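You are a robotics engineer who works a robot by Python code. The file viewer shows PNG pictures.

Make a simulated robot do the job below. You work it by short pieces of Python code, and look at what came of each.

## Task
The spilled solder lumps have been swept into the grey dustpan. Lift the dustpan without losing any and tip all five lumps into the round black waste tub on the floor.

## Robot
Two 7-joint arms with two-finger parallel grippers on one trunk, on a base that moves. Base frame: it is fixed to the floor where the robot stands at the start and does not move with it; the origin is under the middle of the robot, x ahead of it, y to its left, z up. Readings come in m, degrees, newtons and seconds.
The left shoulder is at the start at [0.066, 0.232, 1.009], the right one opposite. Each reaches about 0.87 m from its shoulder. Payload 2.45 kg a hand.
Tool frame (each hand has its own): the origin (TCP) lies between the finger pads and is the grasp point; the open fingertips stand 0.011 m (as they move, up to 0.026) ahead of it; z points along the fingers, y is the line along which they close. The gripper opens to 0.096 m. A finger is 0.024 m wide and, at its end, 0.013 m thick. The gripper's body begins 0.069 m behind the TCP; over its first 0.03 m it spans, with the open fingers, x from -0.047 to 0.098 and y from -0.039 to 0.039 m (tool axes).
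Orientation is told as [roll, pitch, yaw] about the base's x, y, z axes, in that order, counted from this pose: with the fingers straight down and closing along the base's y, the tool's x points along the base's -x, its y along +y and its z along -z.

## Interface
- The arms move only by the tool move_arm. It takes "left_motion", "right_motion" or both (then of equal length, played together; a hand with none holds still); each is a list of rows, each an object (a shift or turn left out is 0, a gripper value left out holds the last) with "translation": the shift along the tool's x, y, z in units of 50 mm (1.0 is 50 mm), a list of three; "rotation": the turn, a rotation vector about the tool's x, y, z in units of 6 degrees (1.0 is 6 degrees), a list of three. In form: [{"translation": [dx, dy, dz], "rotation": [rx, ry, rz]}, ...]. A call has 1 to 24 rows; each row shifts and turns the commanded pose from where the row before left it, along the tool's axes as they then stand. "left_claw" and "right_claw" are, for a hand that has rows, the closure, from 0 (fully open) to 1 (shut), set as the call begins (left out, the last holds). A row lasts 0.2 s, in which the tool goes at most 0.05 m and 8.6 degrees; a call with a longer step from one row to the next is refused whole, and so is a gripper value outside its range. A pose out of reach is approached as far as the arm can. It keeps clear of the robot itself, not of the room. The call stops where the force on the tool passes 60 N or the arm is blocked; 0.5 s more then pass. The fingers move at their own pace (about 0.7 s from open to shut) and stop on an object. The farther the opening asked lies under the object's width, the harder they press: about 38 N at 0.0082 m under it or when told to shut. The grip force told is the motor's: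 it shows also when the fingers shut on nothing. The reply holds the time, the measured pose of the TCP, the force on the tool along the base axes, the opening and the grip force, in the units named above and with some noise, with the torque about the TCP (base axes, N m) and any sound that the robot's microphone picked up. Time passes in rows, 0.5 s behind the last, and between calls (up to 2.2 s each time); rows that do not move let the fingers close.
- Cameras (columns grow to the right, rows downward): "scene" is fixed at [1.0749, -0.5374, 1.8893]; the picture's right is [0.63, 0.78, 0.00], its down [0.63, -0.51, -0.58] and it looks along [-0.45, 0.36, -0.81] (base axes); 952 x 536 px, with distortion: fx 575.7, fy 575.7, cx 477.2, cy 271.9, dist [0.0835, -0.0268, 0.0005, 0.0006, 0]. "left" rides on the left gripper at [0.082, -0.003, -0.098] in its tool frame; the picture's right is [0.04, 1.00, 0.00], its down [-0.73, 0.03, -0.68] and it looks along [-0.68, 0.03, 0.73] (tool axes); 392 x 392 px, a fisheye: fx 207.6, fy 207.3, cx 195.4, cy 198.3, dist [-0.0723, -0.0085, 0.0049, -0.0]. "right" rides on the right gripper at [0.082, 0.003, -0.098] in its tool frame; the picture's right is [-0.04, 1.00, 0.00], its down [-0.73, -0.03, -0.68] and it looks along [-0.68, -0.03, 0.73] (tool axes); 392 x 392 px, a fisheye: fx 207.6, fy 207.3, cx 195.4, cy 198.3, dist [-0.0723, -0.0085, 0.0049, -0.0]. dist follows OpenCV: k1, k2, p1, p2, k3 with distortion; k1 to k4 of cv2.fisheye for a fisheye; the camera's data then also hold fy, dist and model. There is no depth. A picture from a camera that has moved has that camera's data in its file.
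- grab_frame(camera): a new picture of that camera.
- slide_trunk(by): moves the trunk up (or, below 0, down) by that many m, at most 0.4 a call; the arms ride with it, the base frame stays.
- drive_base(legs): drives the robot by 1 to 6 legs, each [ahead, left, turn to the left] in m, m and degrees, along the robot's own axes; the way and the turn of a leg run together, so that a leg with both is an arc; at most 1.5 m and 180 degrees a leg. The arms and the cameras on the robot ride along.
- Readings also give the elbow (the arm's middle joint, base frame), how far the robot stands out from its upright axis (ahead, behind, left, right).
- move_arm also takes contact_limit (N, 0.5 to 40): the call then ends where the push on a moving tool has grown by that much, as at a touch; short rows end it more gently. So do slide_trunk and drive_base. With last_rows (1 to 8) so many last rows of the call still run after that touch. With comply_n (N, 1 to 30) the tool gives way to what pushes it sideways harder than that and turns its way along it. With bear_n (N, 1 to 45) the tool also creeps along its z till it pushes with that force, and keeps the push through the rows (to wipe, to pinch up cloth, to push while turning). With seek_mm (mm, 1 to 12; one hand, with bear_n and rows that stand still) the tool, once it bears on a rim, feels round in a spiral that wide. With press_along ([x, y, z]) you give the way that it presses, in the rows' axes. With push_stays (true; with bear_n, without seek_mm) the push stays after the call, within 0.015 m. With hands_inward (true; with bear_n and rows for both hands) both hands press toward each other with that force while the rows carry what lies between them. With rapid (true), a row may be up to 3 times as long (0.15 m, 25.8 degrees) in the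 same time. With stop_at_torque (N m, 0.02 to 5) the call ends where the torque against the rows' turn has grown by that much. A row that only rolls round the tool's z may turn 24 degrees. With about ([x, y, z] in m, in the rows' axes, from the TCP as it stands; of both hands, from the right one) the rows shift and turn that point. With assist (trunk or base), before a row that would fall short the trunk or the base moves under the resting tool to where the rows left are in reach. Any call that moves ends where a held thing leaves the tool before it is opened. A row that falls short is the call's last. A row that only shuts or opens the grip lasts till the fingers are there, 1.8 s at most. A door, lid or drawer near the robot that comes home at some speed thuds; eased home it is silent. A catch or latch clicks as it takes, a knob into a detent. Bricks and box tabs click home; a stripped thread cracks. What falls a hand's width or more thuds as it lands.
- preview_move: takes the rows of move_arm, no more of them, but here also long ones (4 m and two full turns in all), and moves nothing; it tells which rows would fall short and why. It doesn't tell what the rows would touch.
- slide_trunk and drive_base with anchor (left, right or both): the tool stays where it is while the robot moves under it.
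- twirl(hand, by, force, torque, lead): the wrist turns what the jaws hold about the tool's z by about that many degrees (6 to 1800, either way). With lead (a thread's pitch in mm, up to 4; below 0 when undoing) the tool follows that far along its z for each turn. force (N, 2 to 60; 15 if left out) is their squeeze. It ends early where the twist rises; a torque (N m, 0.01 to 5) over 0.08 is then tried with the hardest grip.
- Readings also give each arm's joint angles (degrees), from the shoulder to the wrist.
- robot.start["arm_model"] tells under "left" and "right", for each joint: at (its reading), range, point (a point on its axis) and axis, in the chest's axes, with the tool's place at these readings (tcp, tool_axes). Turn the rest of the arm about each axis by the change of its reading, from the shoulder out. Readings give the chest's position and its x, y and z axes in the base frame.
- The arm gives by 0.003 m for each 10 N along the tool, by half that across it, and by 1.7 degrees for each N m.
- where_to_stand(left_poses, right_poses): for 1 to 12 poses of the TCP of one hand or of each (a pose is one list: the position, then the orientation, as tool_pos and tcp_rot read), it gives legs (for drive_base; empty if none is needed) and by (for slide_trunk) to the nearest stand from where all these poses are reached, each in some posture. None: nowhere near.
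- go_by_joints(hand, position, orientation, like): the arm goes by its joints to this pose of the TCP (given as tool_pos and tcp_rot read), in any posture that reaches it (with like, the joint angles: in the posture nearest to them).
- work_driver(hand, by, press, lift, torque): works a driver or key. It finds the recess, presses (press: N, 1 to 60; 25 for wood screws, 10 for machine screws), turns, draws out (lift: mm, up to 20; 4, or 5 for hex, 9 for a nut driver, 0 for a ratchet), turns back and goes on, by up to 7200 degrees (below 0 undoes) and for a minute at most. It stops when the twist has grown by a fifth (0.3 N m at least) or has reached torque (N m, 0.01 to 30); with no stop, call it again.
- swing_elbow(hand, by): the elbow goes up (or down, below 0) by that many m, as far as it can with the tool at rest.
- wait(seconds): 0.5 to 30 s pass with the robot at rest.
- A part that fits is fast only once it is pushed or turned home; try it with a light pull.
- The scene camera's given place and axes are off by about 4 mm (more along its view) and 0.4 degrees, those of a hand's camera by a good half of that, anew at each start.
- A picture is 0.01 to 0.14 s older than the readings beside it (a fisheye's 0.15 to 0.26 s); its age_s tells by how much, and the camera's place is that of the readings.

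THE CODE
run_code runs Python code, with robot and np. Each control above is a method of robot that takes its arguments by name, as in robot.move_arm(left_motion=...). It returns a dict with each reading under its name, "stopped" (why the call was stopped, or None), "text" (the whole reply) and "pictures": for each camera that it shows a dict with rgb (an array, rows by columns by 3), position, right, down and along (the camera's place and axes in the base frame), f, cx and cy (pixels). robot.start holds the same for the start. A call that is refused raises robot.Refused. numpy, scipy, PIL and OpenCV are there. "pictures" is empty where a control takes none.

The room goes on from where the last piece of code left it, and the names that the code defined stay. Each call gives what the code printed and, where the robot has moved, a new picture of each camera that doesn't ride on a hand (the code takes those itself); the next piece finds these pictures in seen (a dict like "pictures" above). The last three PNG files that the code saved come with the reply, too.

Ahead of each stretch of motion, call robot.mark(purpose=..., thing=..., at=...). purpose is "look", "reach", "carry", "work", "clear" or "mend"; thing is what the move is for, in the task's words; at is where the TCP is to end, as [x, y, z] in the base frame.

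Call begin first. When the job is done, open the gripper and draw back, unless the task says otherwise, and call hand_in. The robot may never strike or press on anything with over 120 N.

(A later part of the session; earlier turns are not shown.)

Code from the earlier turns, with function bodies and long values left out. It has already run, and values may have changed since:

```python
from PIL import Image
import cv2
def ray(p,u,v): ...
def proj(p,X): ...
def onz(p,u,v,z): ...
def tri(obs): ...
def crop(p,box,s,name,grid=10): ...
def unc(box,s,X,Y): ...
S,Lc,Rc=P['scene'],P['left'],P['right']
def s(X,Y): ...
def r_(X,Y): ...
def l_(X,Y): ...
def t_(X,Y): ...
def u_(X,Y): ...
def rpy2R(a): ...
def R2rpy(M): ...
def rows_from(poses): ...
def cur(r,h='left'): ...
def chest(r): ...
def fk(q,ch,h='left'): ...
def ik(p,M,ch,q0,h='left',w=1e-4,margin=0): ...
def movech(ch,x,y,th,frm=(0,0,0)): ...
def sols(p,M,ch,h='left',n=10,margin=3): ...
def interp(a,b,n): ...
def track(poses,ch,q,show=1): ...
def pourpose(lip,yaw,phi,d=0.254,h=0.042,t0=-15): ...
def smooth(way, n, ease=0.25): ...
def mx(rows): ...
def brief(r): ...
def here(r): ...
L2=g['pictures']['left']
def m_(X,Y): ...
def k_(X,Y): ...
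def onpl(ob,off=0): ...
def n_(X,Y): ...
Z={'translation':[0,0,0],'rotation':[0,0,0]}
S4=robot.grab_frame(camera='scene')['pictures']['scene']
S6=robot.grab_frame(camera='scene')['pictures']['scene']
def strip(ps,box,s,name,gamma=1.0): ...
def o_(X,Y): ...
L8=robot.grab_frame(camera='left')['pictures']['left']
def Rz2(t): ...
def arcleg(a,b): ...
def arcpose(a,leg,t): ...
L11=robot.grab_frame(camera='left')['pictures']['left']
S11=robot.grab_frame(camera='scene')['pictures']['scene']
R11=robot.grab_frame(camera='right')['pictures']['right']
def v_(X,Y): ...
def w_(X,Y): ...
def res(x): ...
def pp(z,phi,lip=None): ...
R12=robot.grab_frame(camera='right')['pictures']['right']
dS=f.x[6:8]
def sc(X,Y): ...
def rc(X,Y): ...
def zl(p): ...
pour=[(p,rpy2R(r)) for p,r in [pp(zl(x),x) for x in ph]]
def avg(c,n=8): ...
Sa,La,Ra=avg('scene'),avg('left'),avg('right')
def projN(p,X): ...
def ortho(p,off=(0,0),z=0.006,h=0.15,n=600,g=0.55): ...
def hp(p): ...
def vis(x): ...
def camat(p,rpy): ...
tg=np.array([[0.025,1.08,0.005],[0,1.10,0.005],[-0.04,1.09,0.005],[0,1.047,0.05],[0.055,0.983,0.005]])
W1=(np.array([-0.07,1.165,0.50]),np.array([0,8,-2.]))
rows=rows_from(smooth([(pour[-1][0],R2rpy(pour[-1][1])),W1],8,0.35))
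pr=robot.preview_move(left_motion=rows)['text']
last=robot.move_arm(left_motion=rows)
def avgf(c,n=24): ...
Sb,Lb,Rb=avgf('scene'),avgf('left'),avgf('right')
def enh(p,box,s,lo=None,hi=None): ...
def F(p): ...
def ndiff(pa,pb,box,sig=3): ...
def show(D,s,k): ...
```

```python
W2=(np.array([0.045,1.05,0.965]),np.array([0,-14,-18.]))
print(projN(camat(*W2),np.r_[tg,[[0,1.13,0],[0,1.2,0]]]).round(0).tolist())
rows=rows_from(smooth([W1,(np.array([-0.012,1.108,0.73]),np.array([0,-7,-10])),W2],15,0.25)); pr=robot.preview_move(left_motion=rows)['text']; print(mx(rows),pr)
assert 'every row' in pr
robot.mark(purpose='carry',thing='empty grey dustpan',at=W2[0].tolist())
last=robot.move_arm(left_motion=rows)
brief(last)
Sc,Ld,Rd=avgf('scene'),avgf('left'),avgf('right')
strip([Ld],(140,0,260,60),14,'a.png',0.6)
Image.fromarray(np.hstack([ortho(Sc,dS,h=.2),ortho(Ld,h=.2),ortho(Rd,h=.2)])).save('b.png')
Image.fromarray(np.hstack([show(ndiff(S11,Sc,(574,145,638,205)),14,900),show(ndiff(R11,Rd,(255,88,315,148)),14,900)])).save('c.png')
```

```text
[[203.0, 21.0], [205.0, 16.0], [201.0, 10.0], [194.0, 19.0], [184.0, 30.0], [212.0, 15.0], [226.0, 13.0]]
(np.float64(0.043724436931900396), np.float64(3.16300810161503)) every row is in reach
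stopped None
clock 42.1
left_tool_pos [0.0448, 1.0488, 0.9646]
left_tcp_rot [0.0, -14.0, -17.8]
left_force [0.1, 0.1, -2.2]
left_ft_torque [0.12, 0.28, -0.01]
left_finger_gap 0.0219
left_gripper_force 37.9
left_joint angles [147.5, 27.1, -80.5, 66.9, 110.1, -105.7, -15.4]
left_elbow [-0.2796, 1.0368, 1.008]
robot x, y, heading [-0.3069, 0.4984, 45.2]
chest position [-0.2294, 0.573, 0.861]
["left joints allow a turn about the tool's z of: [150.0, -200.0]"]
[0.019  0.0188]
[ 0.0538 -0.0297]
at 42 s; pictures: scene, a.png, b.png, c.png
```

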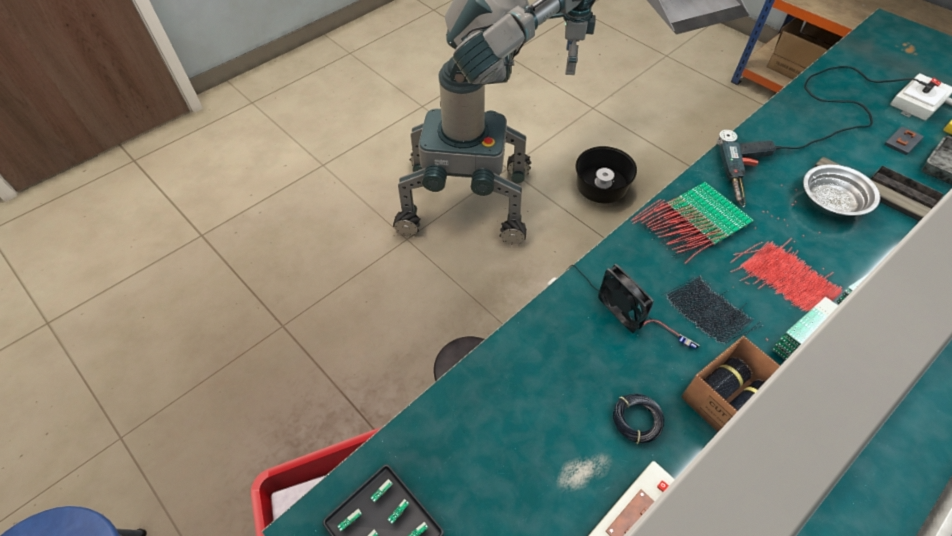

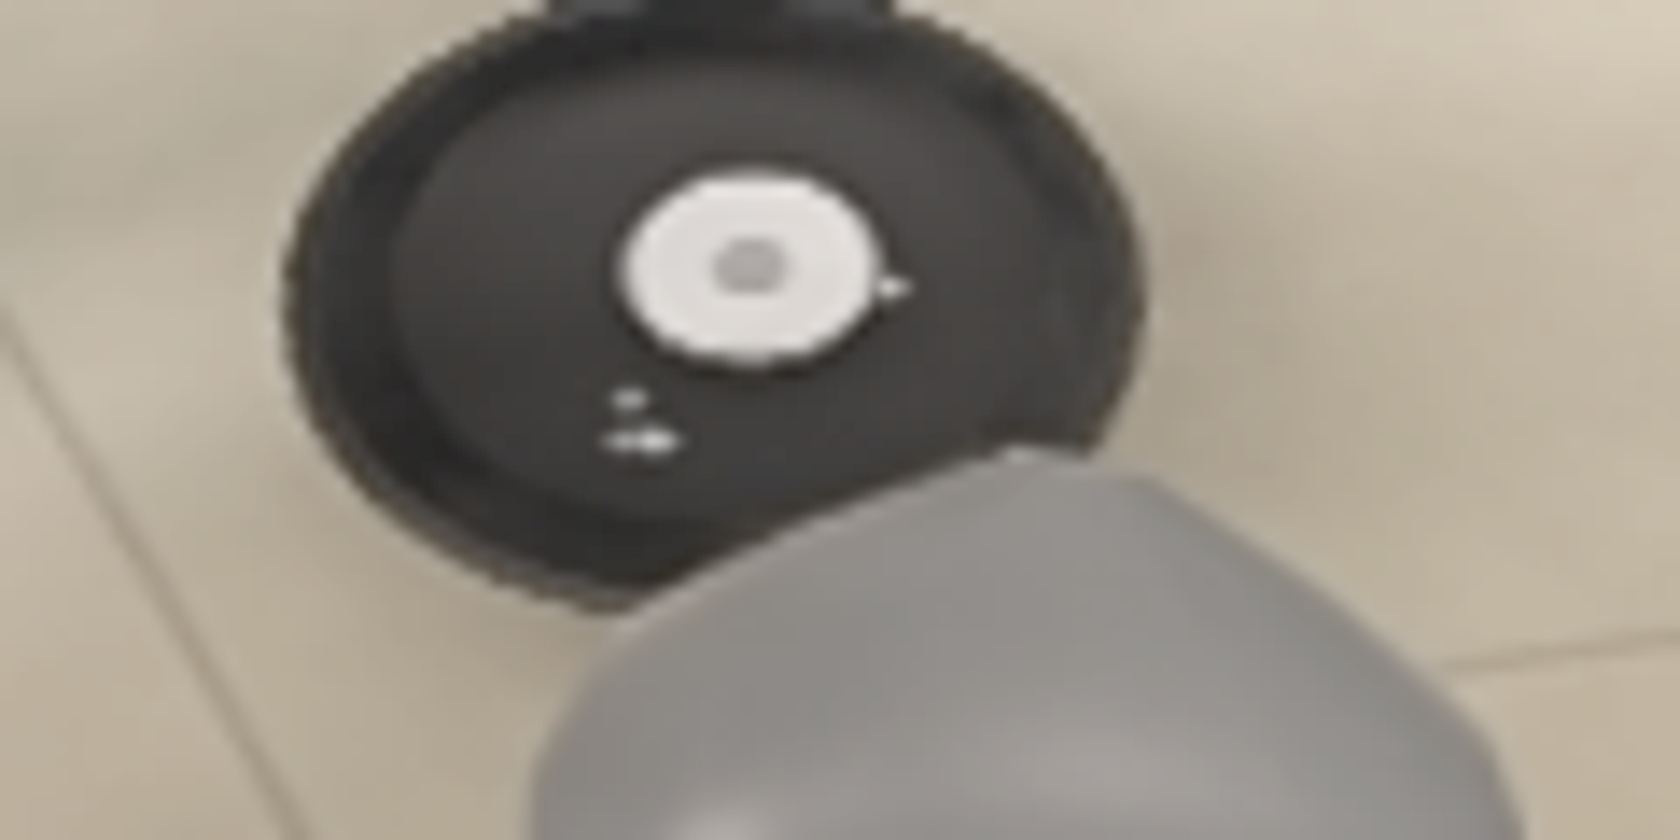

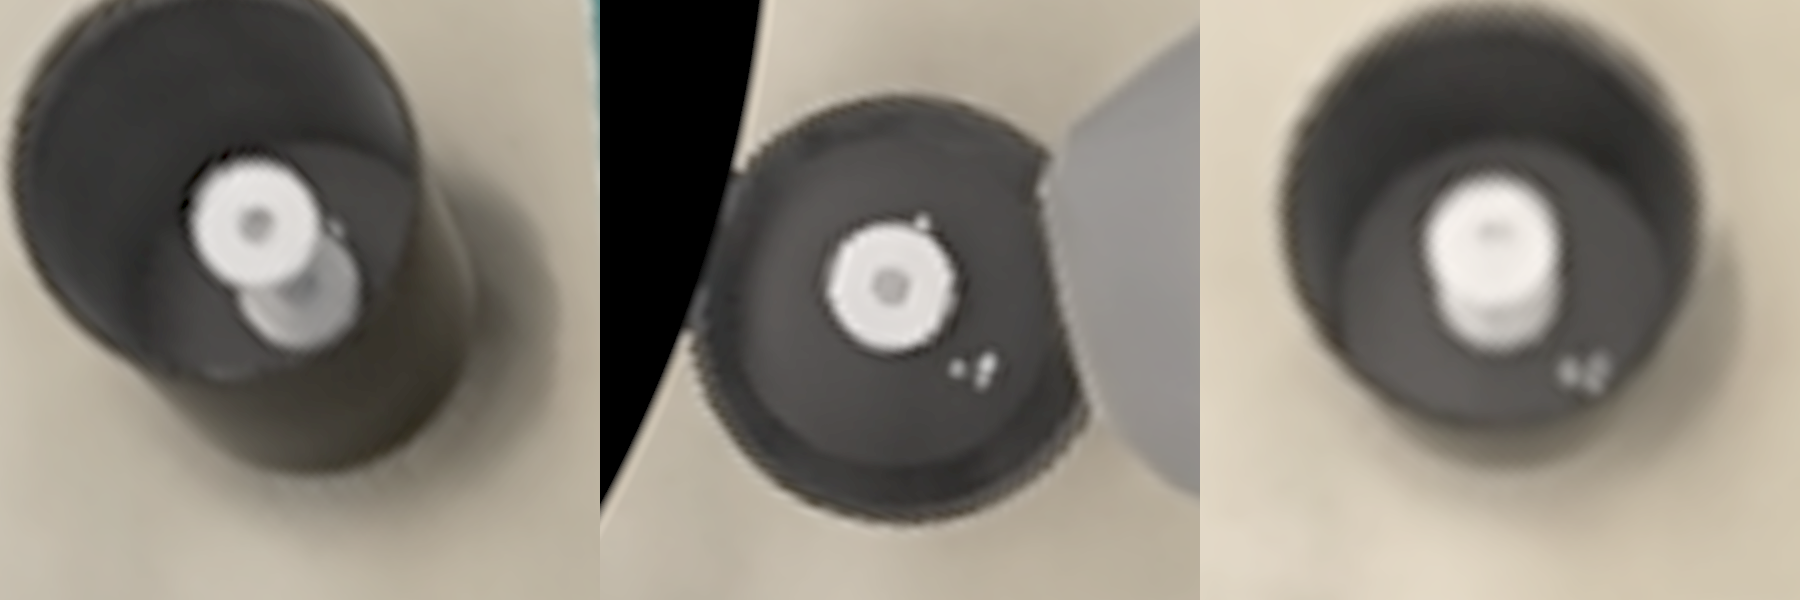

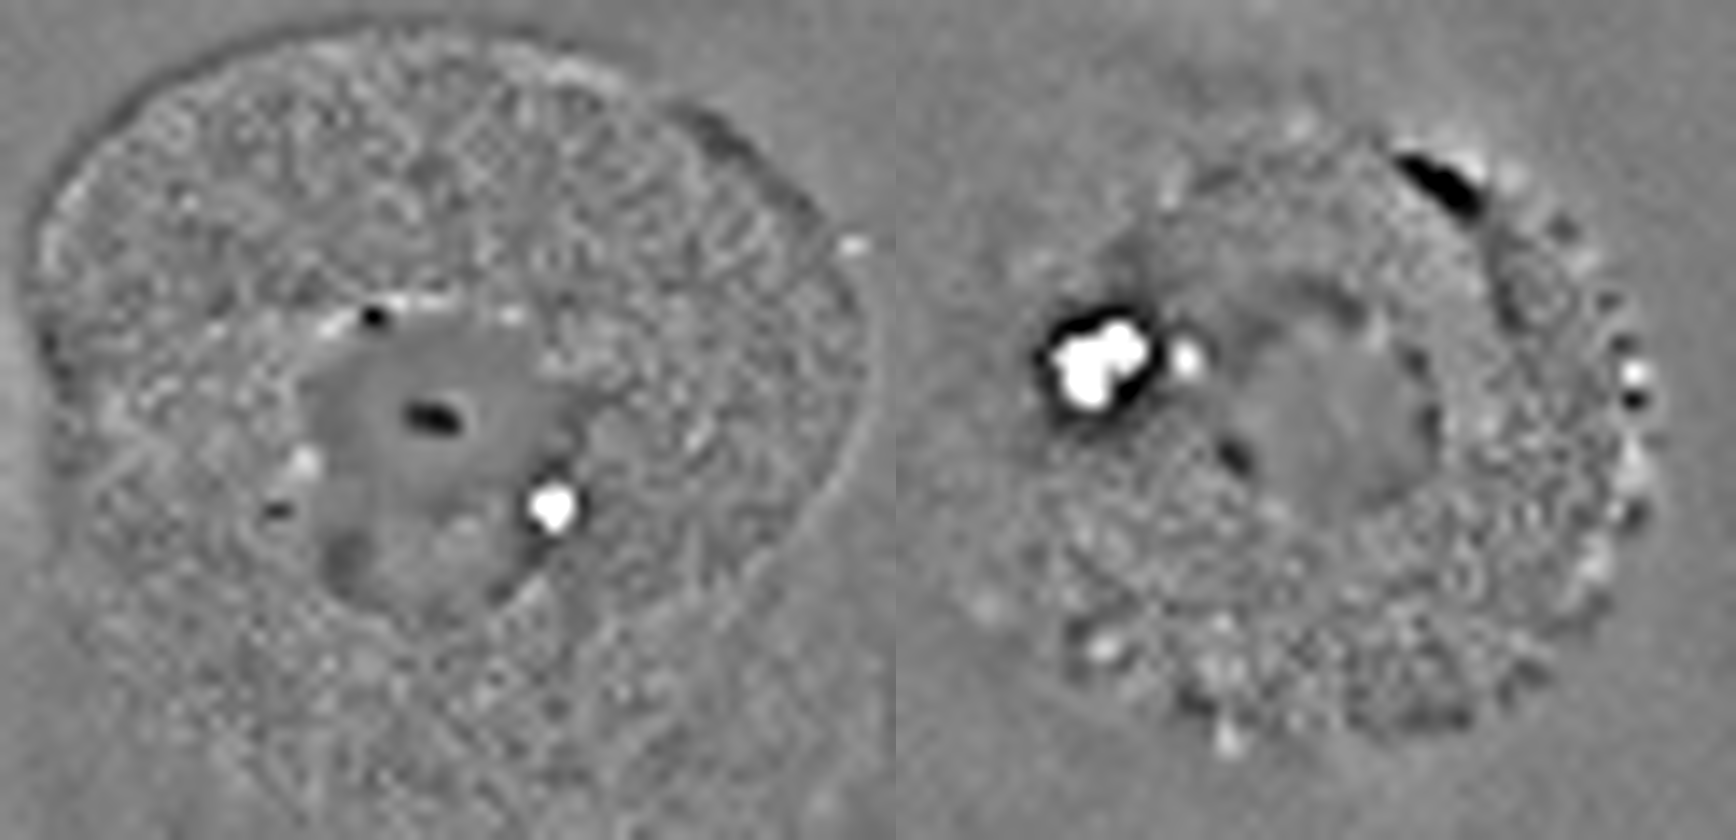

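```python
Image.fromarray(np.hstack([show(ndiff(S11,Sc,(460,40,760,340)),3,2500),show(ndiff(R11,Rd,(70,0,370,300)),3,2500)])).save('a.png')
def orth2(p,c,h,n,z=0.004,off=(0,0)):
    xs=np.linspace(-h,h,n); X,Y=np.meshgrid(c[0]+xs,c[1]-xs)
    uv=(projN(p,np.stack([X,Y,np.full_like(X,z)],-1))+off).astype(np.float32)
    return cv2.remap(F(p),uv[...,0],uv[...,1],cv2.INTER_CUBIC)
def nz(a_): return np.clip((a_-a_.min())/(a_.max()-a_.min())*255,0,255).astype(np.uint8)
def hp2(a_,s_=6,k=6): return np.clip(128+k*(a_-cv2.GaussianBlur(a_,(0,0),s_)),0,255).astype(np.uint8)
Image.fromarray(np.hstack([hp2(orth2(p,(0.35,1.05),0.6,900)) for p in [L11,Ld]])).save('b.png')
top=np.hstack([nz(orth2(p,(0.741,-0.183),0.045,600,z=0.756)) for p in [S4,S6,L2]])
bot=np.hstack([np.clip(255*(np.clip(orth2(p,(0.045,1.0),0.045,600,z=0.007),0,255)/150)**0.6,0,255).astype(np.uint8) for p in [La,Lb,Ld]])
Image.fromarray(np.vstack([top,bot])).save('c.png')
```

```text
[0.0033 0.0291]
[ 0.0576 -0.0492]
at 42 s; pictures: a.png, b.png, c.png
```

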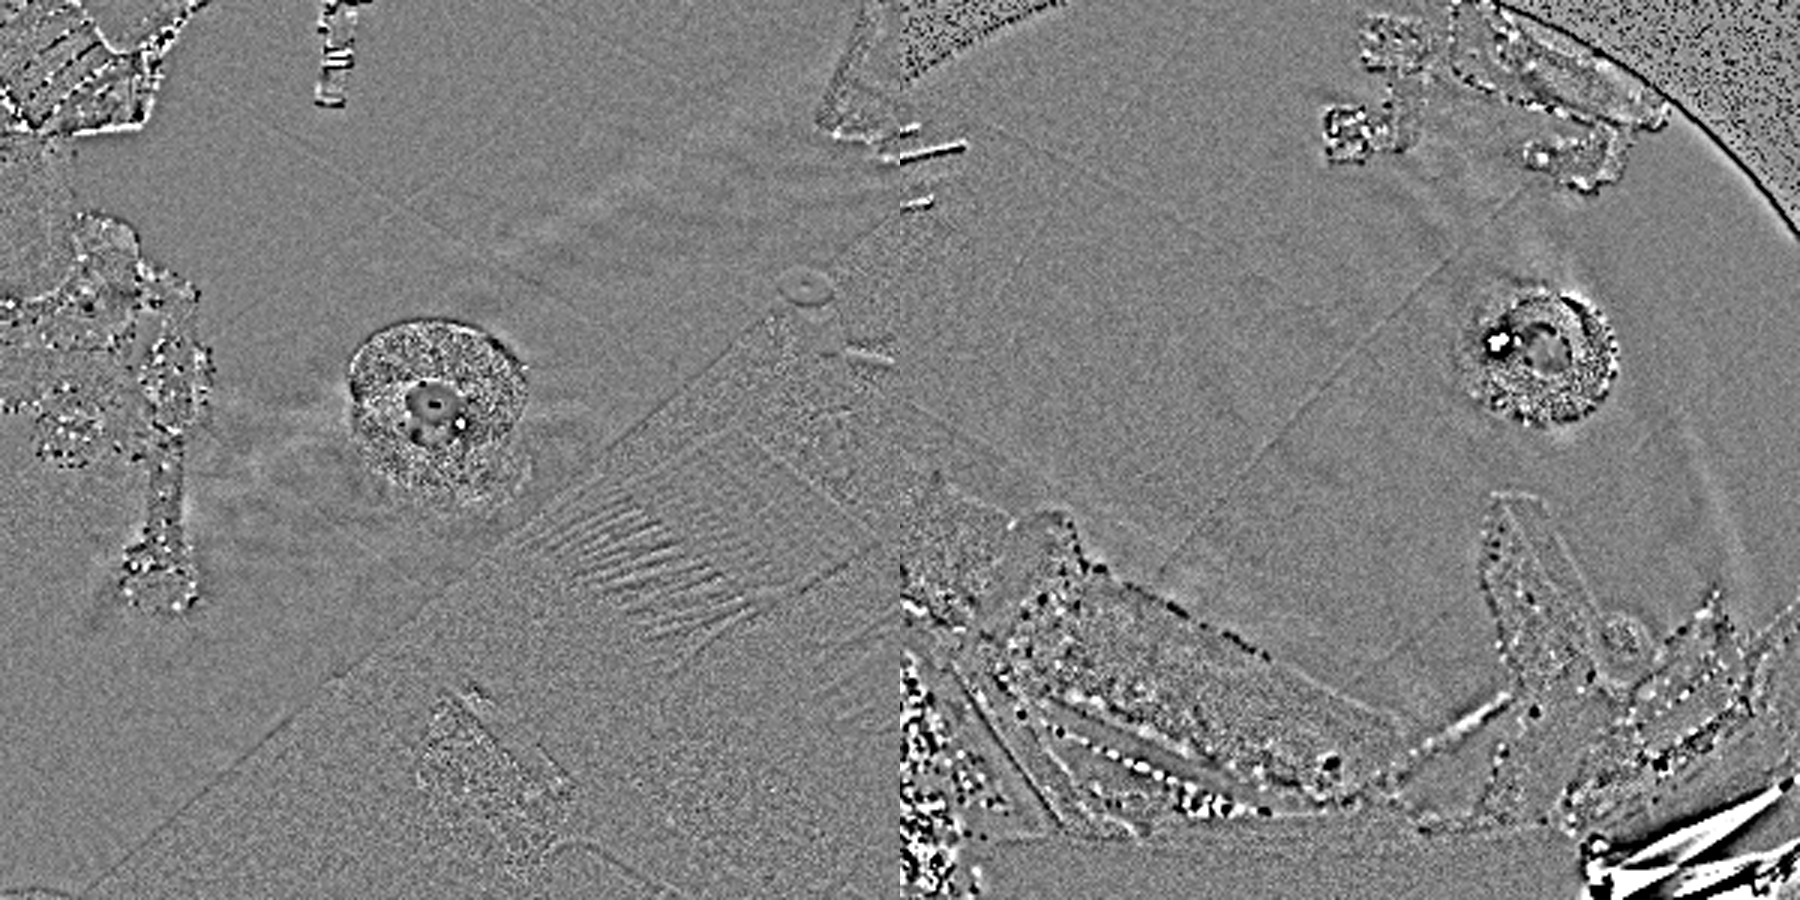

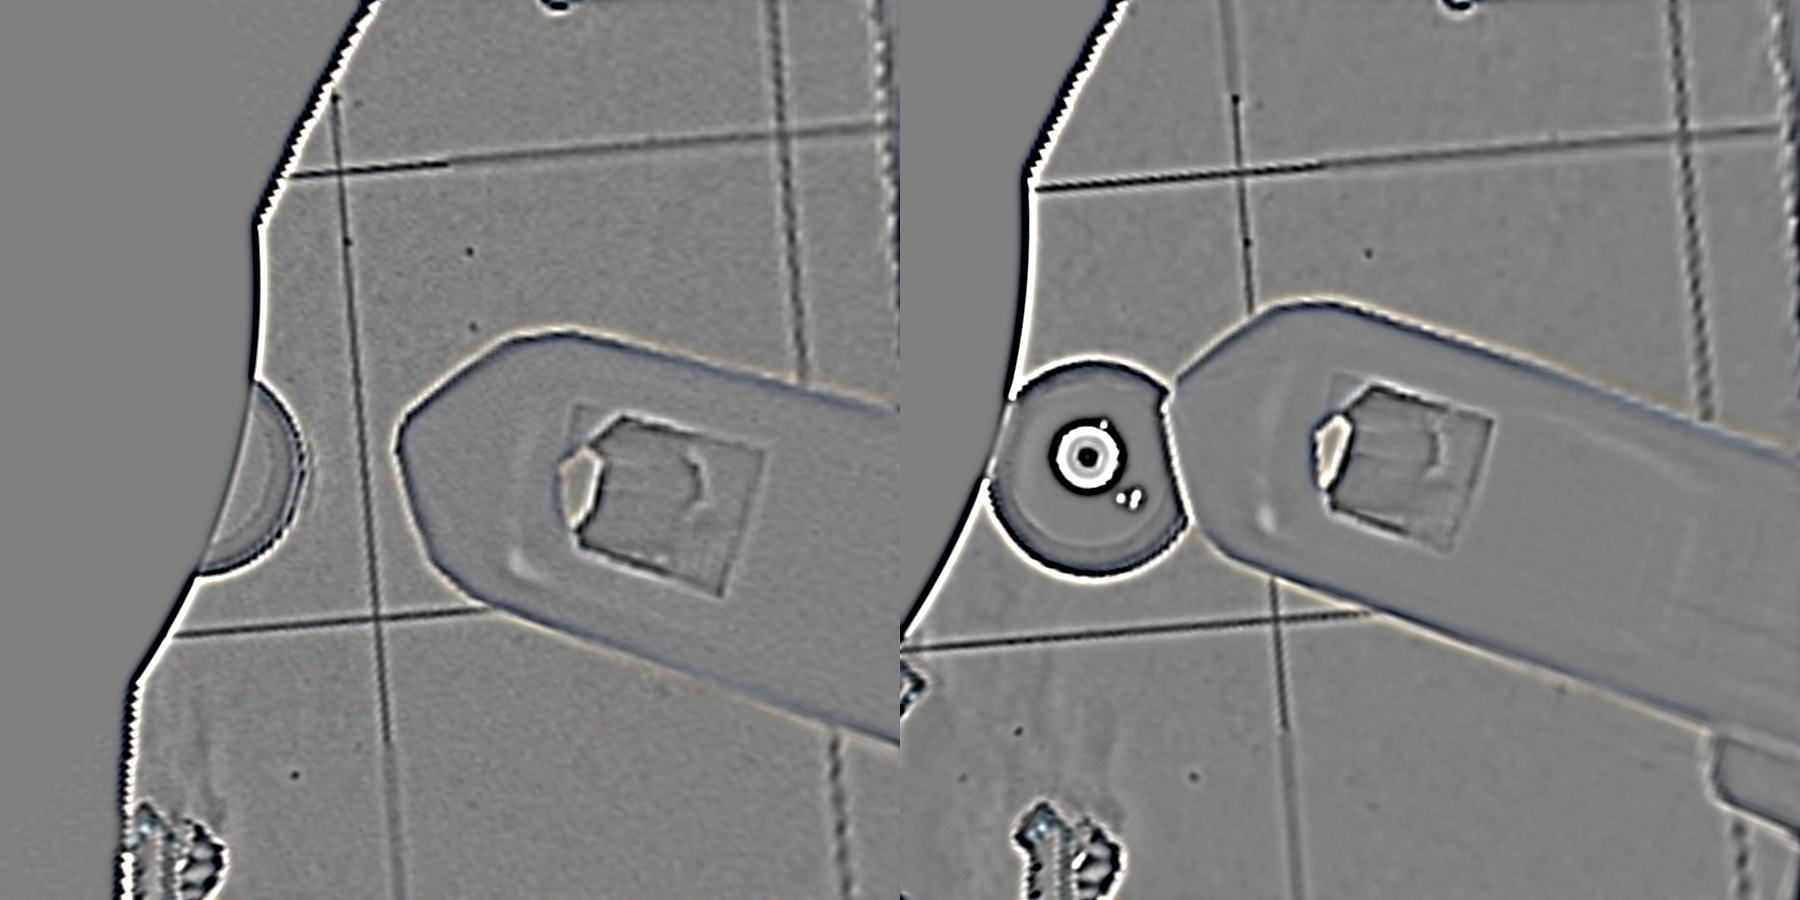

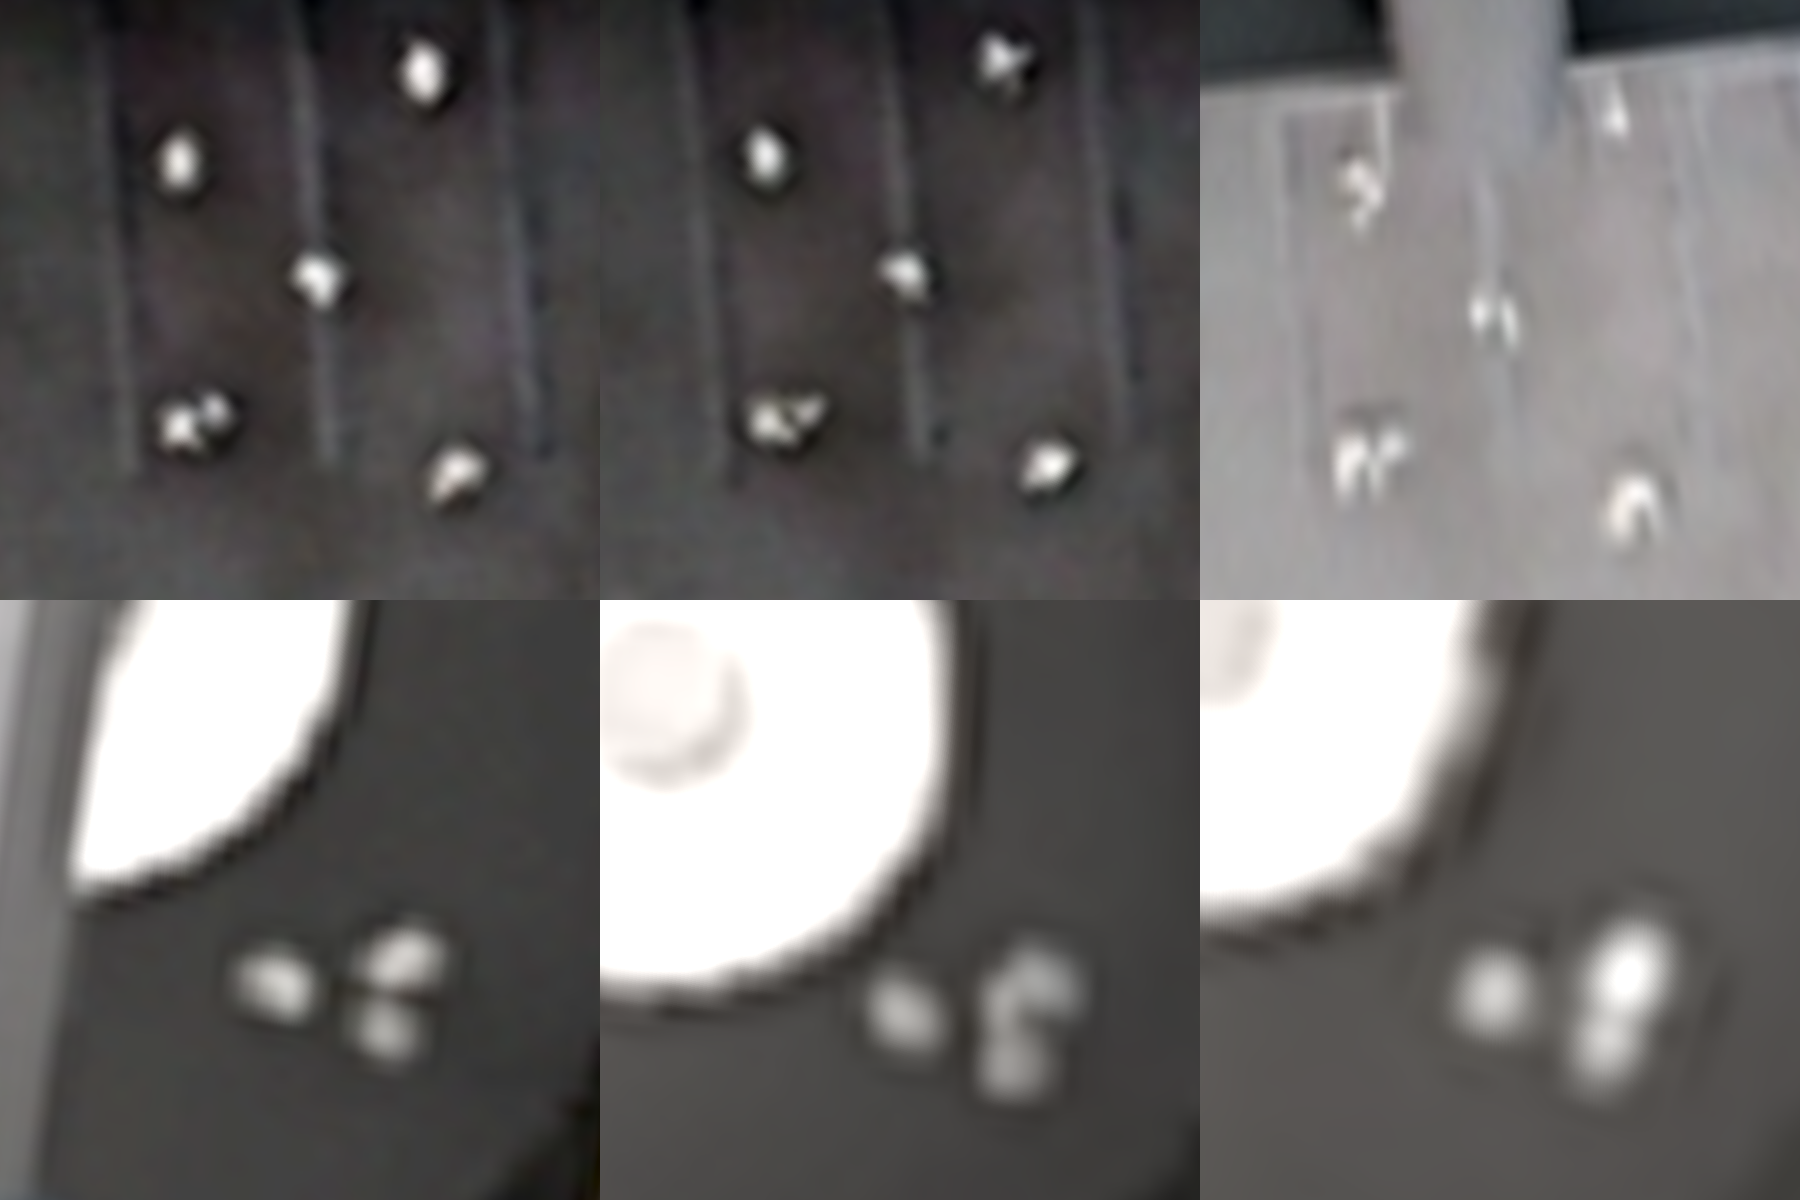

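```python
bn=np.array(last['robot x, y, heading']); bt=np.array([0.008,0.062,-20.1]); leg=arcleg(bn,bt); print(leg)
tr=Rz2(-bn[2])@(W2[0][:2]-bn[:2]); e_=bt[:2]+Rz2(bt[2])@tr
robot.mark(purpose='carry',thing='empty grey dustpan',at=[float(e_[0]),float(e_[1]),0.965])
last=robot.drive_base(legs=[leg])
brief(last)
S14=avgf('scene',6); L14=robot.grab_frame(camera='left')['pictures']['left']
crop(S14,(390,200,630,450),4,'b.png',20)
strip([L8,L14],(0,0,392,392),2,'a.png')
```

```text
[0.22450477532628846, -0.522205268198598, -65.30000000000001]
stopped None
clock 45.9
left_tool_pos [0.6562, -0.0546, 0.9659]
left_tcp_rot [0.0, -13.8, -84.4]
left_force [0.1, -0.2, -3.2]
left_ft_torque [0.29, 0.02, 0.0]
left_finger_gap 0.0219
left_gripper_force 37.5
left_joint angles [147.5, 27.1, -80.5, 66.8, 110.1, -105.9, -15.5]
left_elbow [0.5124, 0.2355, 1.0092]
robot x, y, heading [0.0042, 0.0444, -21.1]
chest position [0.1092, 0.0046, 0.8616]
['cut short: leg 1']
at 46 s; pictures: scene, b.png, a.png
```

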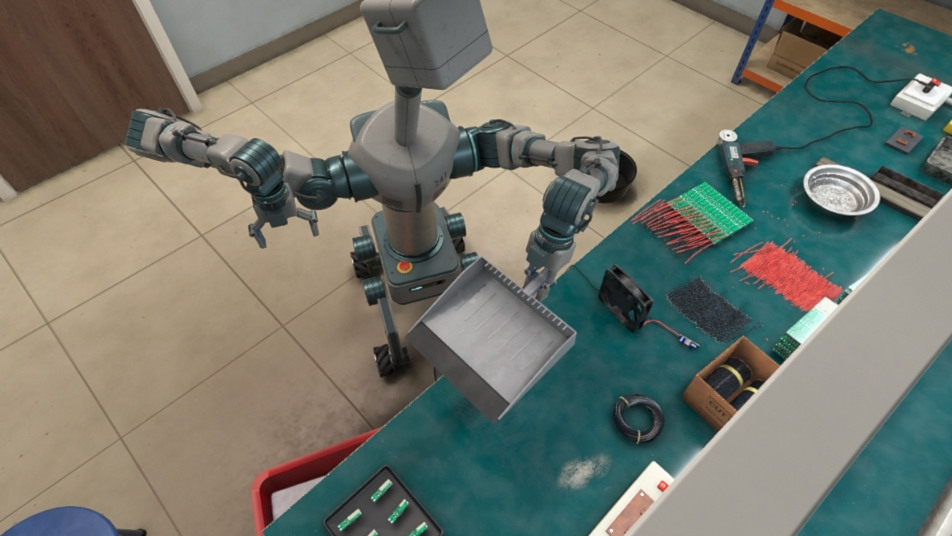

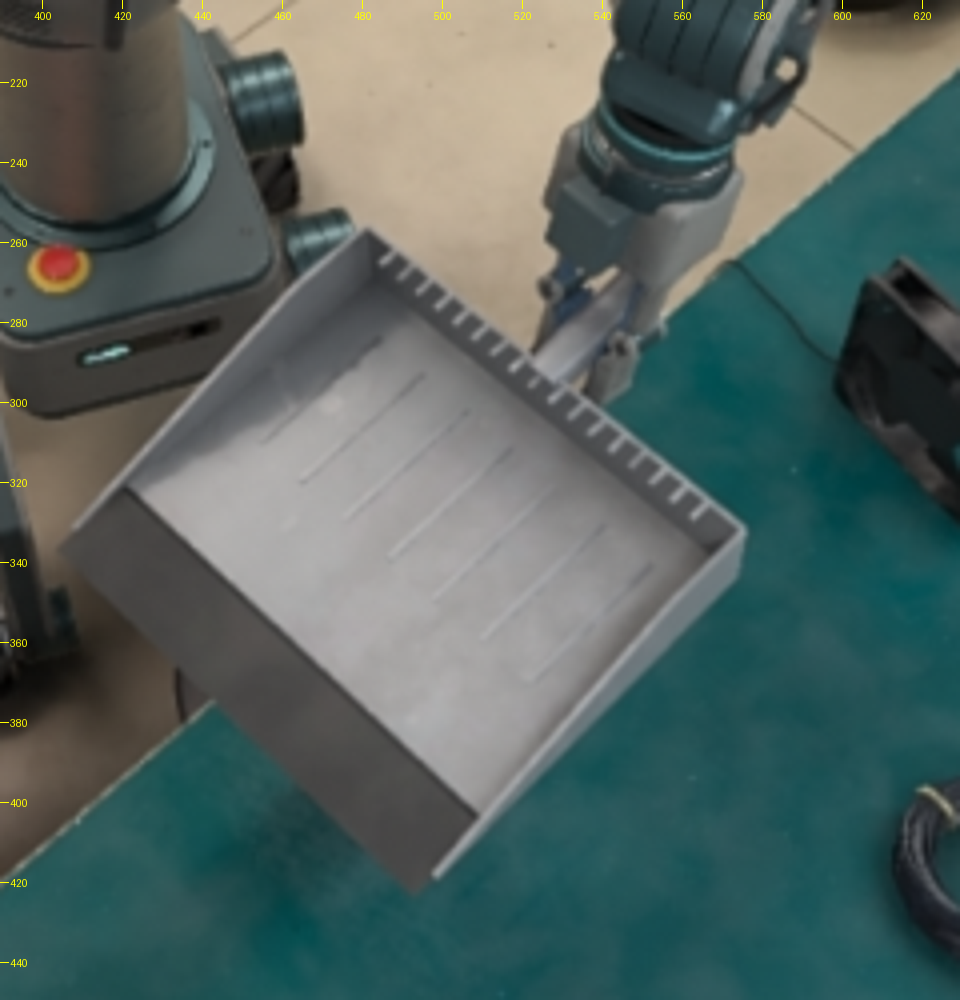

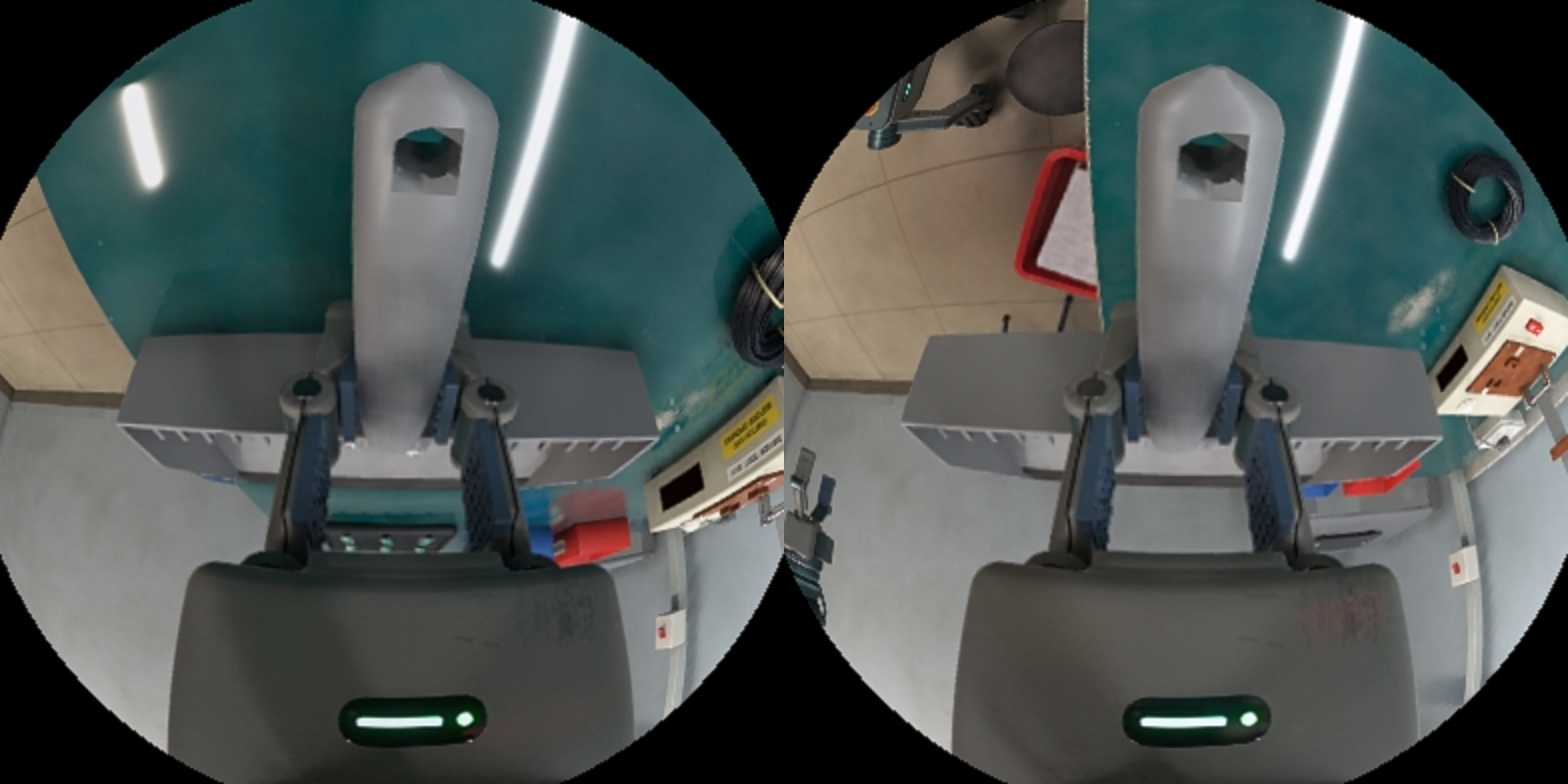

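```python
E=np.array([0.732,-0.071,0.7905]); Er=np.array([0,-17.5,-85.3])
rows=rows_from(smooth([here(last),(np.array([0.725,-0.0695,0.84]),Er),(E,Er)],11,0.45)); pr=robot.preview_move(left_motion=rows)['text']; print(mx(rows),pr)
assert 'every row' in pr
robot.mark(purpose='carry',thing='empty grey dustpan',at=E.tolist())
last=robot.move_arm(left_motion=rows)
brief(last)
S15=robot.grab_frame(camera='scene')['pictures']['scene']; L15=robot.grab_frame(camera='left')['pictures']['left']
strip([S4,S15],(420,315,595,495),5,'b.png')
strip([L8,L15],(0,0,392,392),2,'a.png')
```

```text
(np.float64(0.031669868487037754), np.float64(0.8696658863610176)) every row is in reach
stopped None
clock 49.1
left_tool_pos [0.7304, -0.0725, 0.7908]
left_tcp_rot [0.1, -17.6, -85.0]
left_force [-0.2, 1.1, -2.1]
left_ft_torque [0.05, -0.16, 0.12]
left_finger_gap 0.0219
left_gripper_force 37.8
left_joint angles [130.0, 30.6, -83.4, 69.3, 101.1, -87.5, -23.4]
left_elbow [0.543, 0.2451, 0.9125]
robot x, y, heading [0.0043, 0.0448, -21.1]
chest position [0.11, 0.0046, 0.8616]
["left joints allow a turn about the tool's z of: [140.0, -200.0]"]
at 49 s; pictures: scene, b.png, a.png
```

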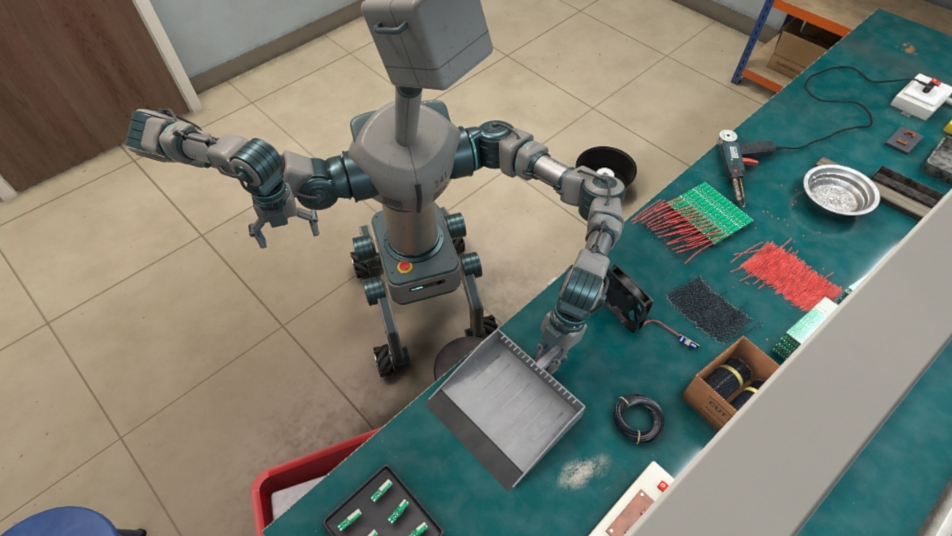

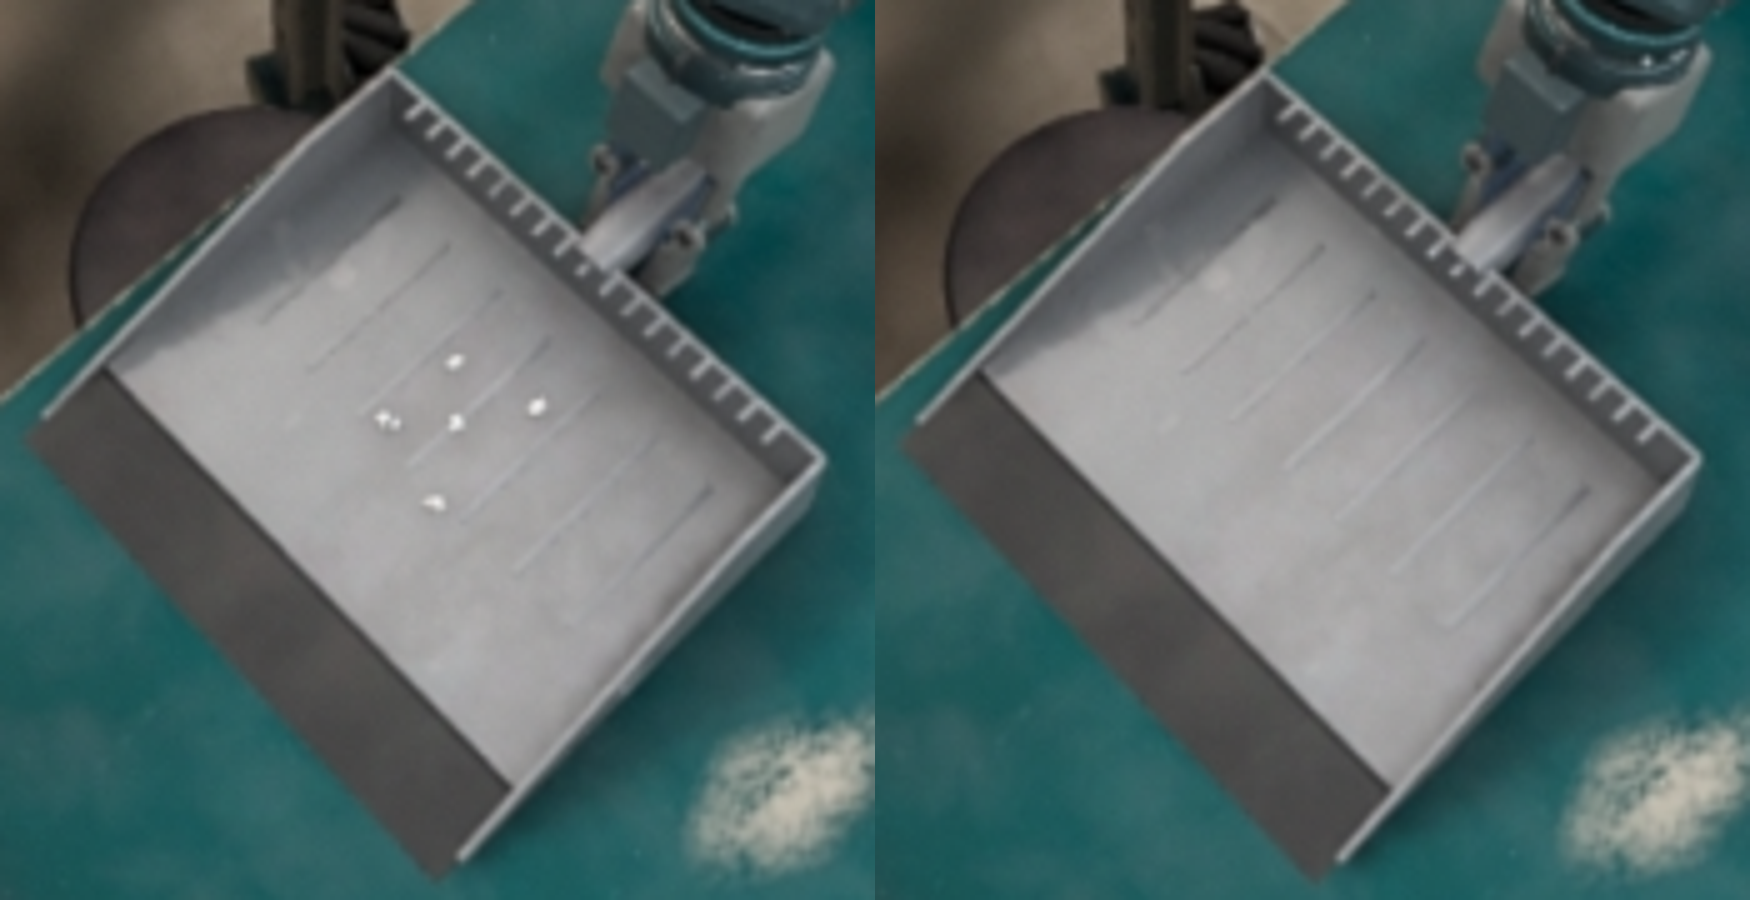

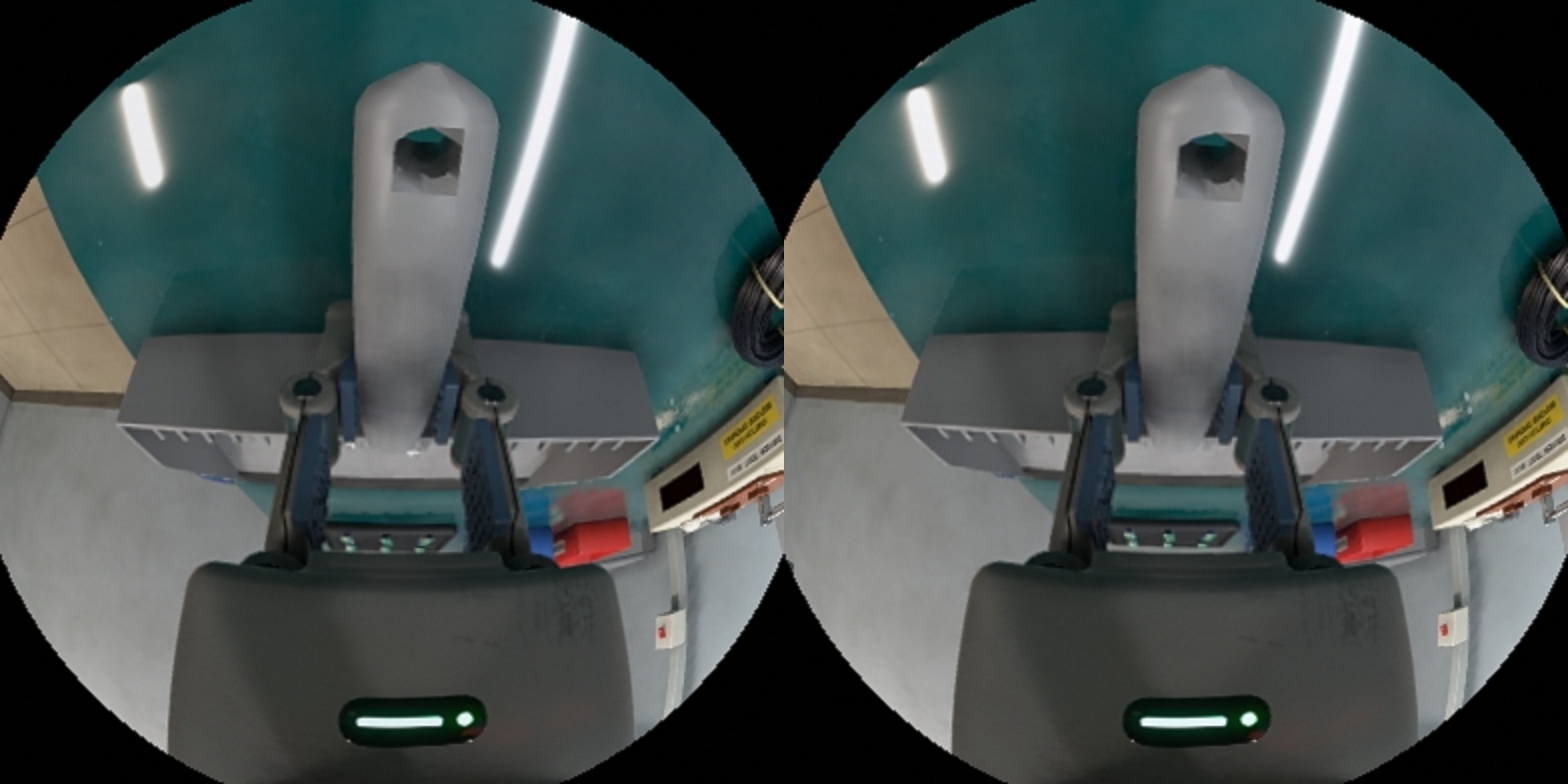

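```python
H=np.array([0.60,0.03,0.97]); Hr=np.array([0,-15,-75.])
rows=[Z,Z,Z]+rows_from(smooth([(E,Er),(np.array([0.726,-0.052,0.86]),Er),(H,Hr)],9,0.3)); pr=robot.preview_move(left_motion=rows)['text']; print(mx(rows),pr)
assert 'every row' in pr
robot.mark(purpose='clear',thing='grey dustpan',at=H.tolist())
last=robot.move_arm(left_motion=rows,left_claw=0.0)
brief(last)
Se=avgf('scene',12)
strip([S,Se],(420,315,595,495),5,'a.png')
Image.fromarray(show(ndiff(S,Se,(240,60,900,536)),2,1200)).save('b.png')
strip([S,Se],(570,140,642,208),13,'c.png',0.6)
```

```text
(np.float64(0.04359542867557761), np.float64(3.068482786281983)) every row is in reach
stopped None
clock 52.6
left_tool_pos [0.598, 0.0298, 0.9705]
left_tcp_rot [0.2, -15.2, -74.8]
left_force [1.2, -0.1, -0.1]
left_ft_torque [0.0, -0.03, -0.01]
left_finger_gap 0.0956
left_gripper_force 0.0
left_joint angles [149.9, 43.6, -77.4, 90.3, 114.4, -106.3, 2.4]
left_elbow [0.4943, 0.3351, 0.9921]
robot x, y, heading [0.0043, 0.0448, -21.1]
chest position [0.1087, 0.0045, 0.8619]
["left joints allow a turn about the tool's z of: [170.0, -170.0]"]
[0.0267 0.1206]
at 53 s; pictures: scene, a.png, b.png, c.png
```

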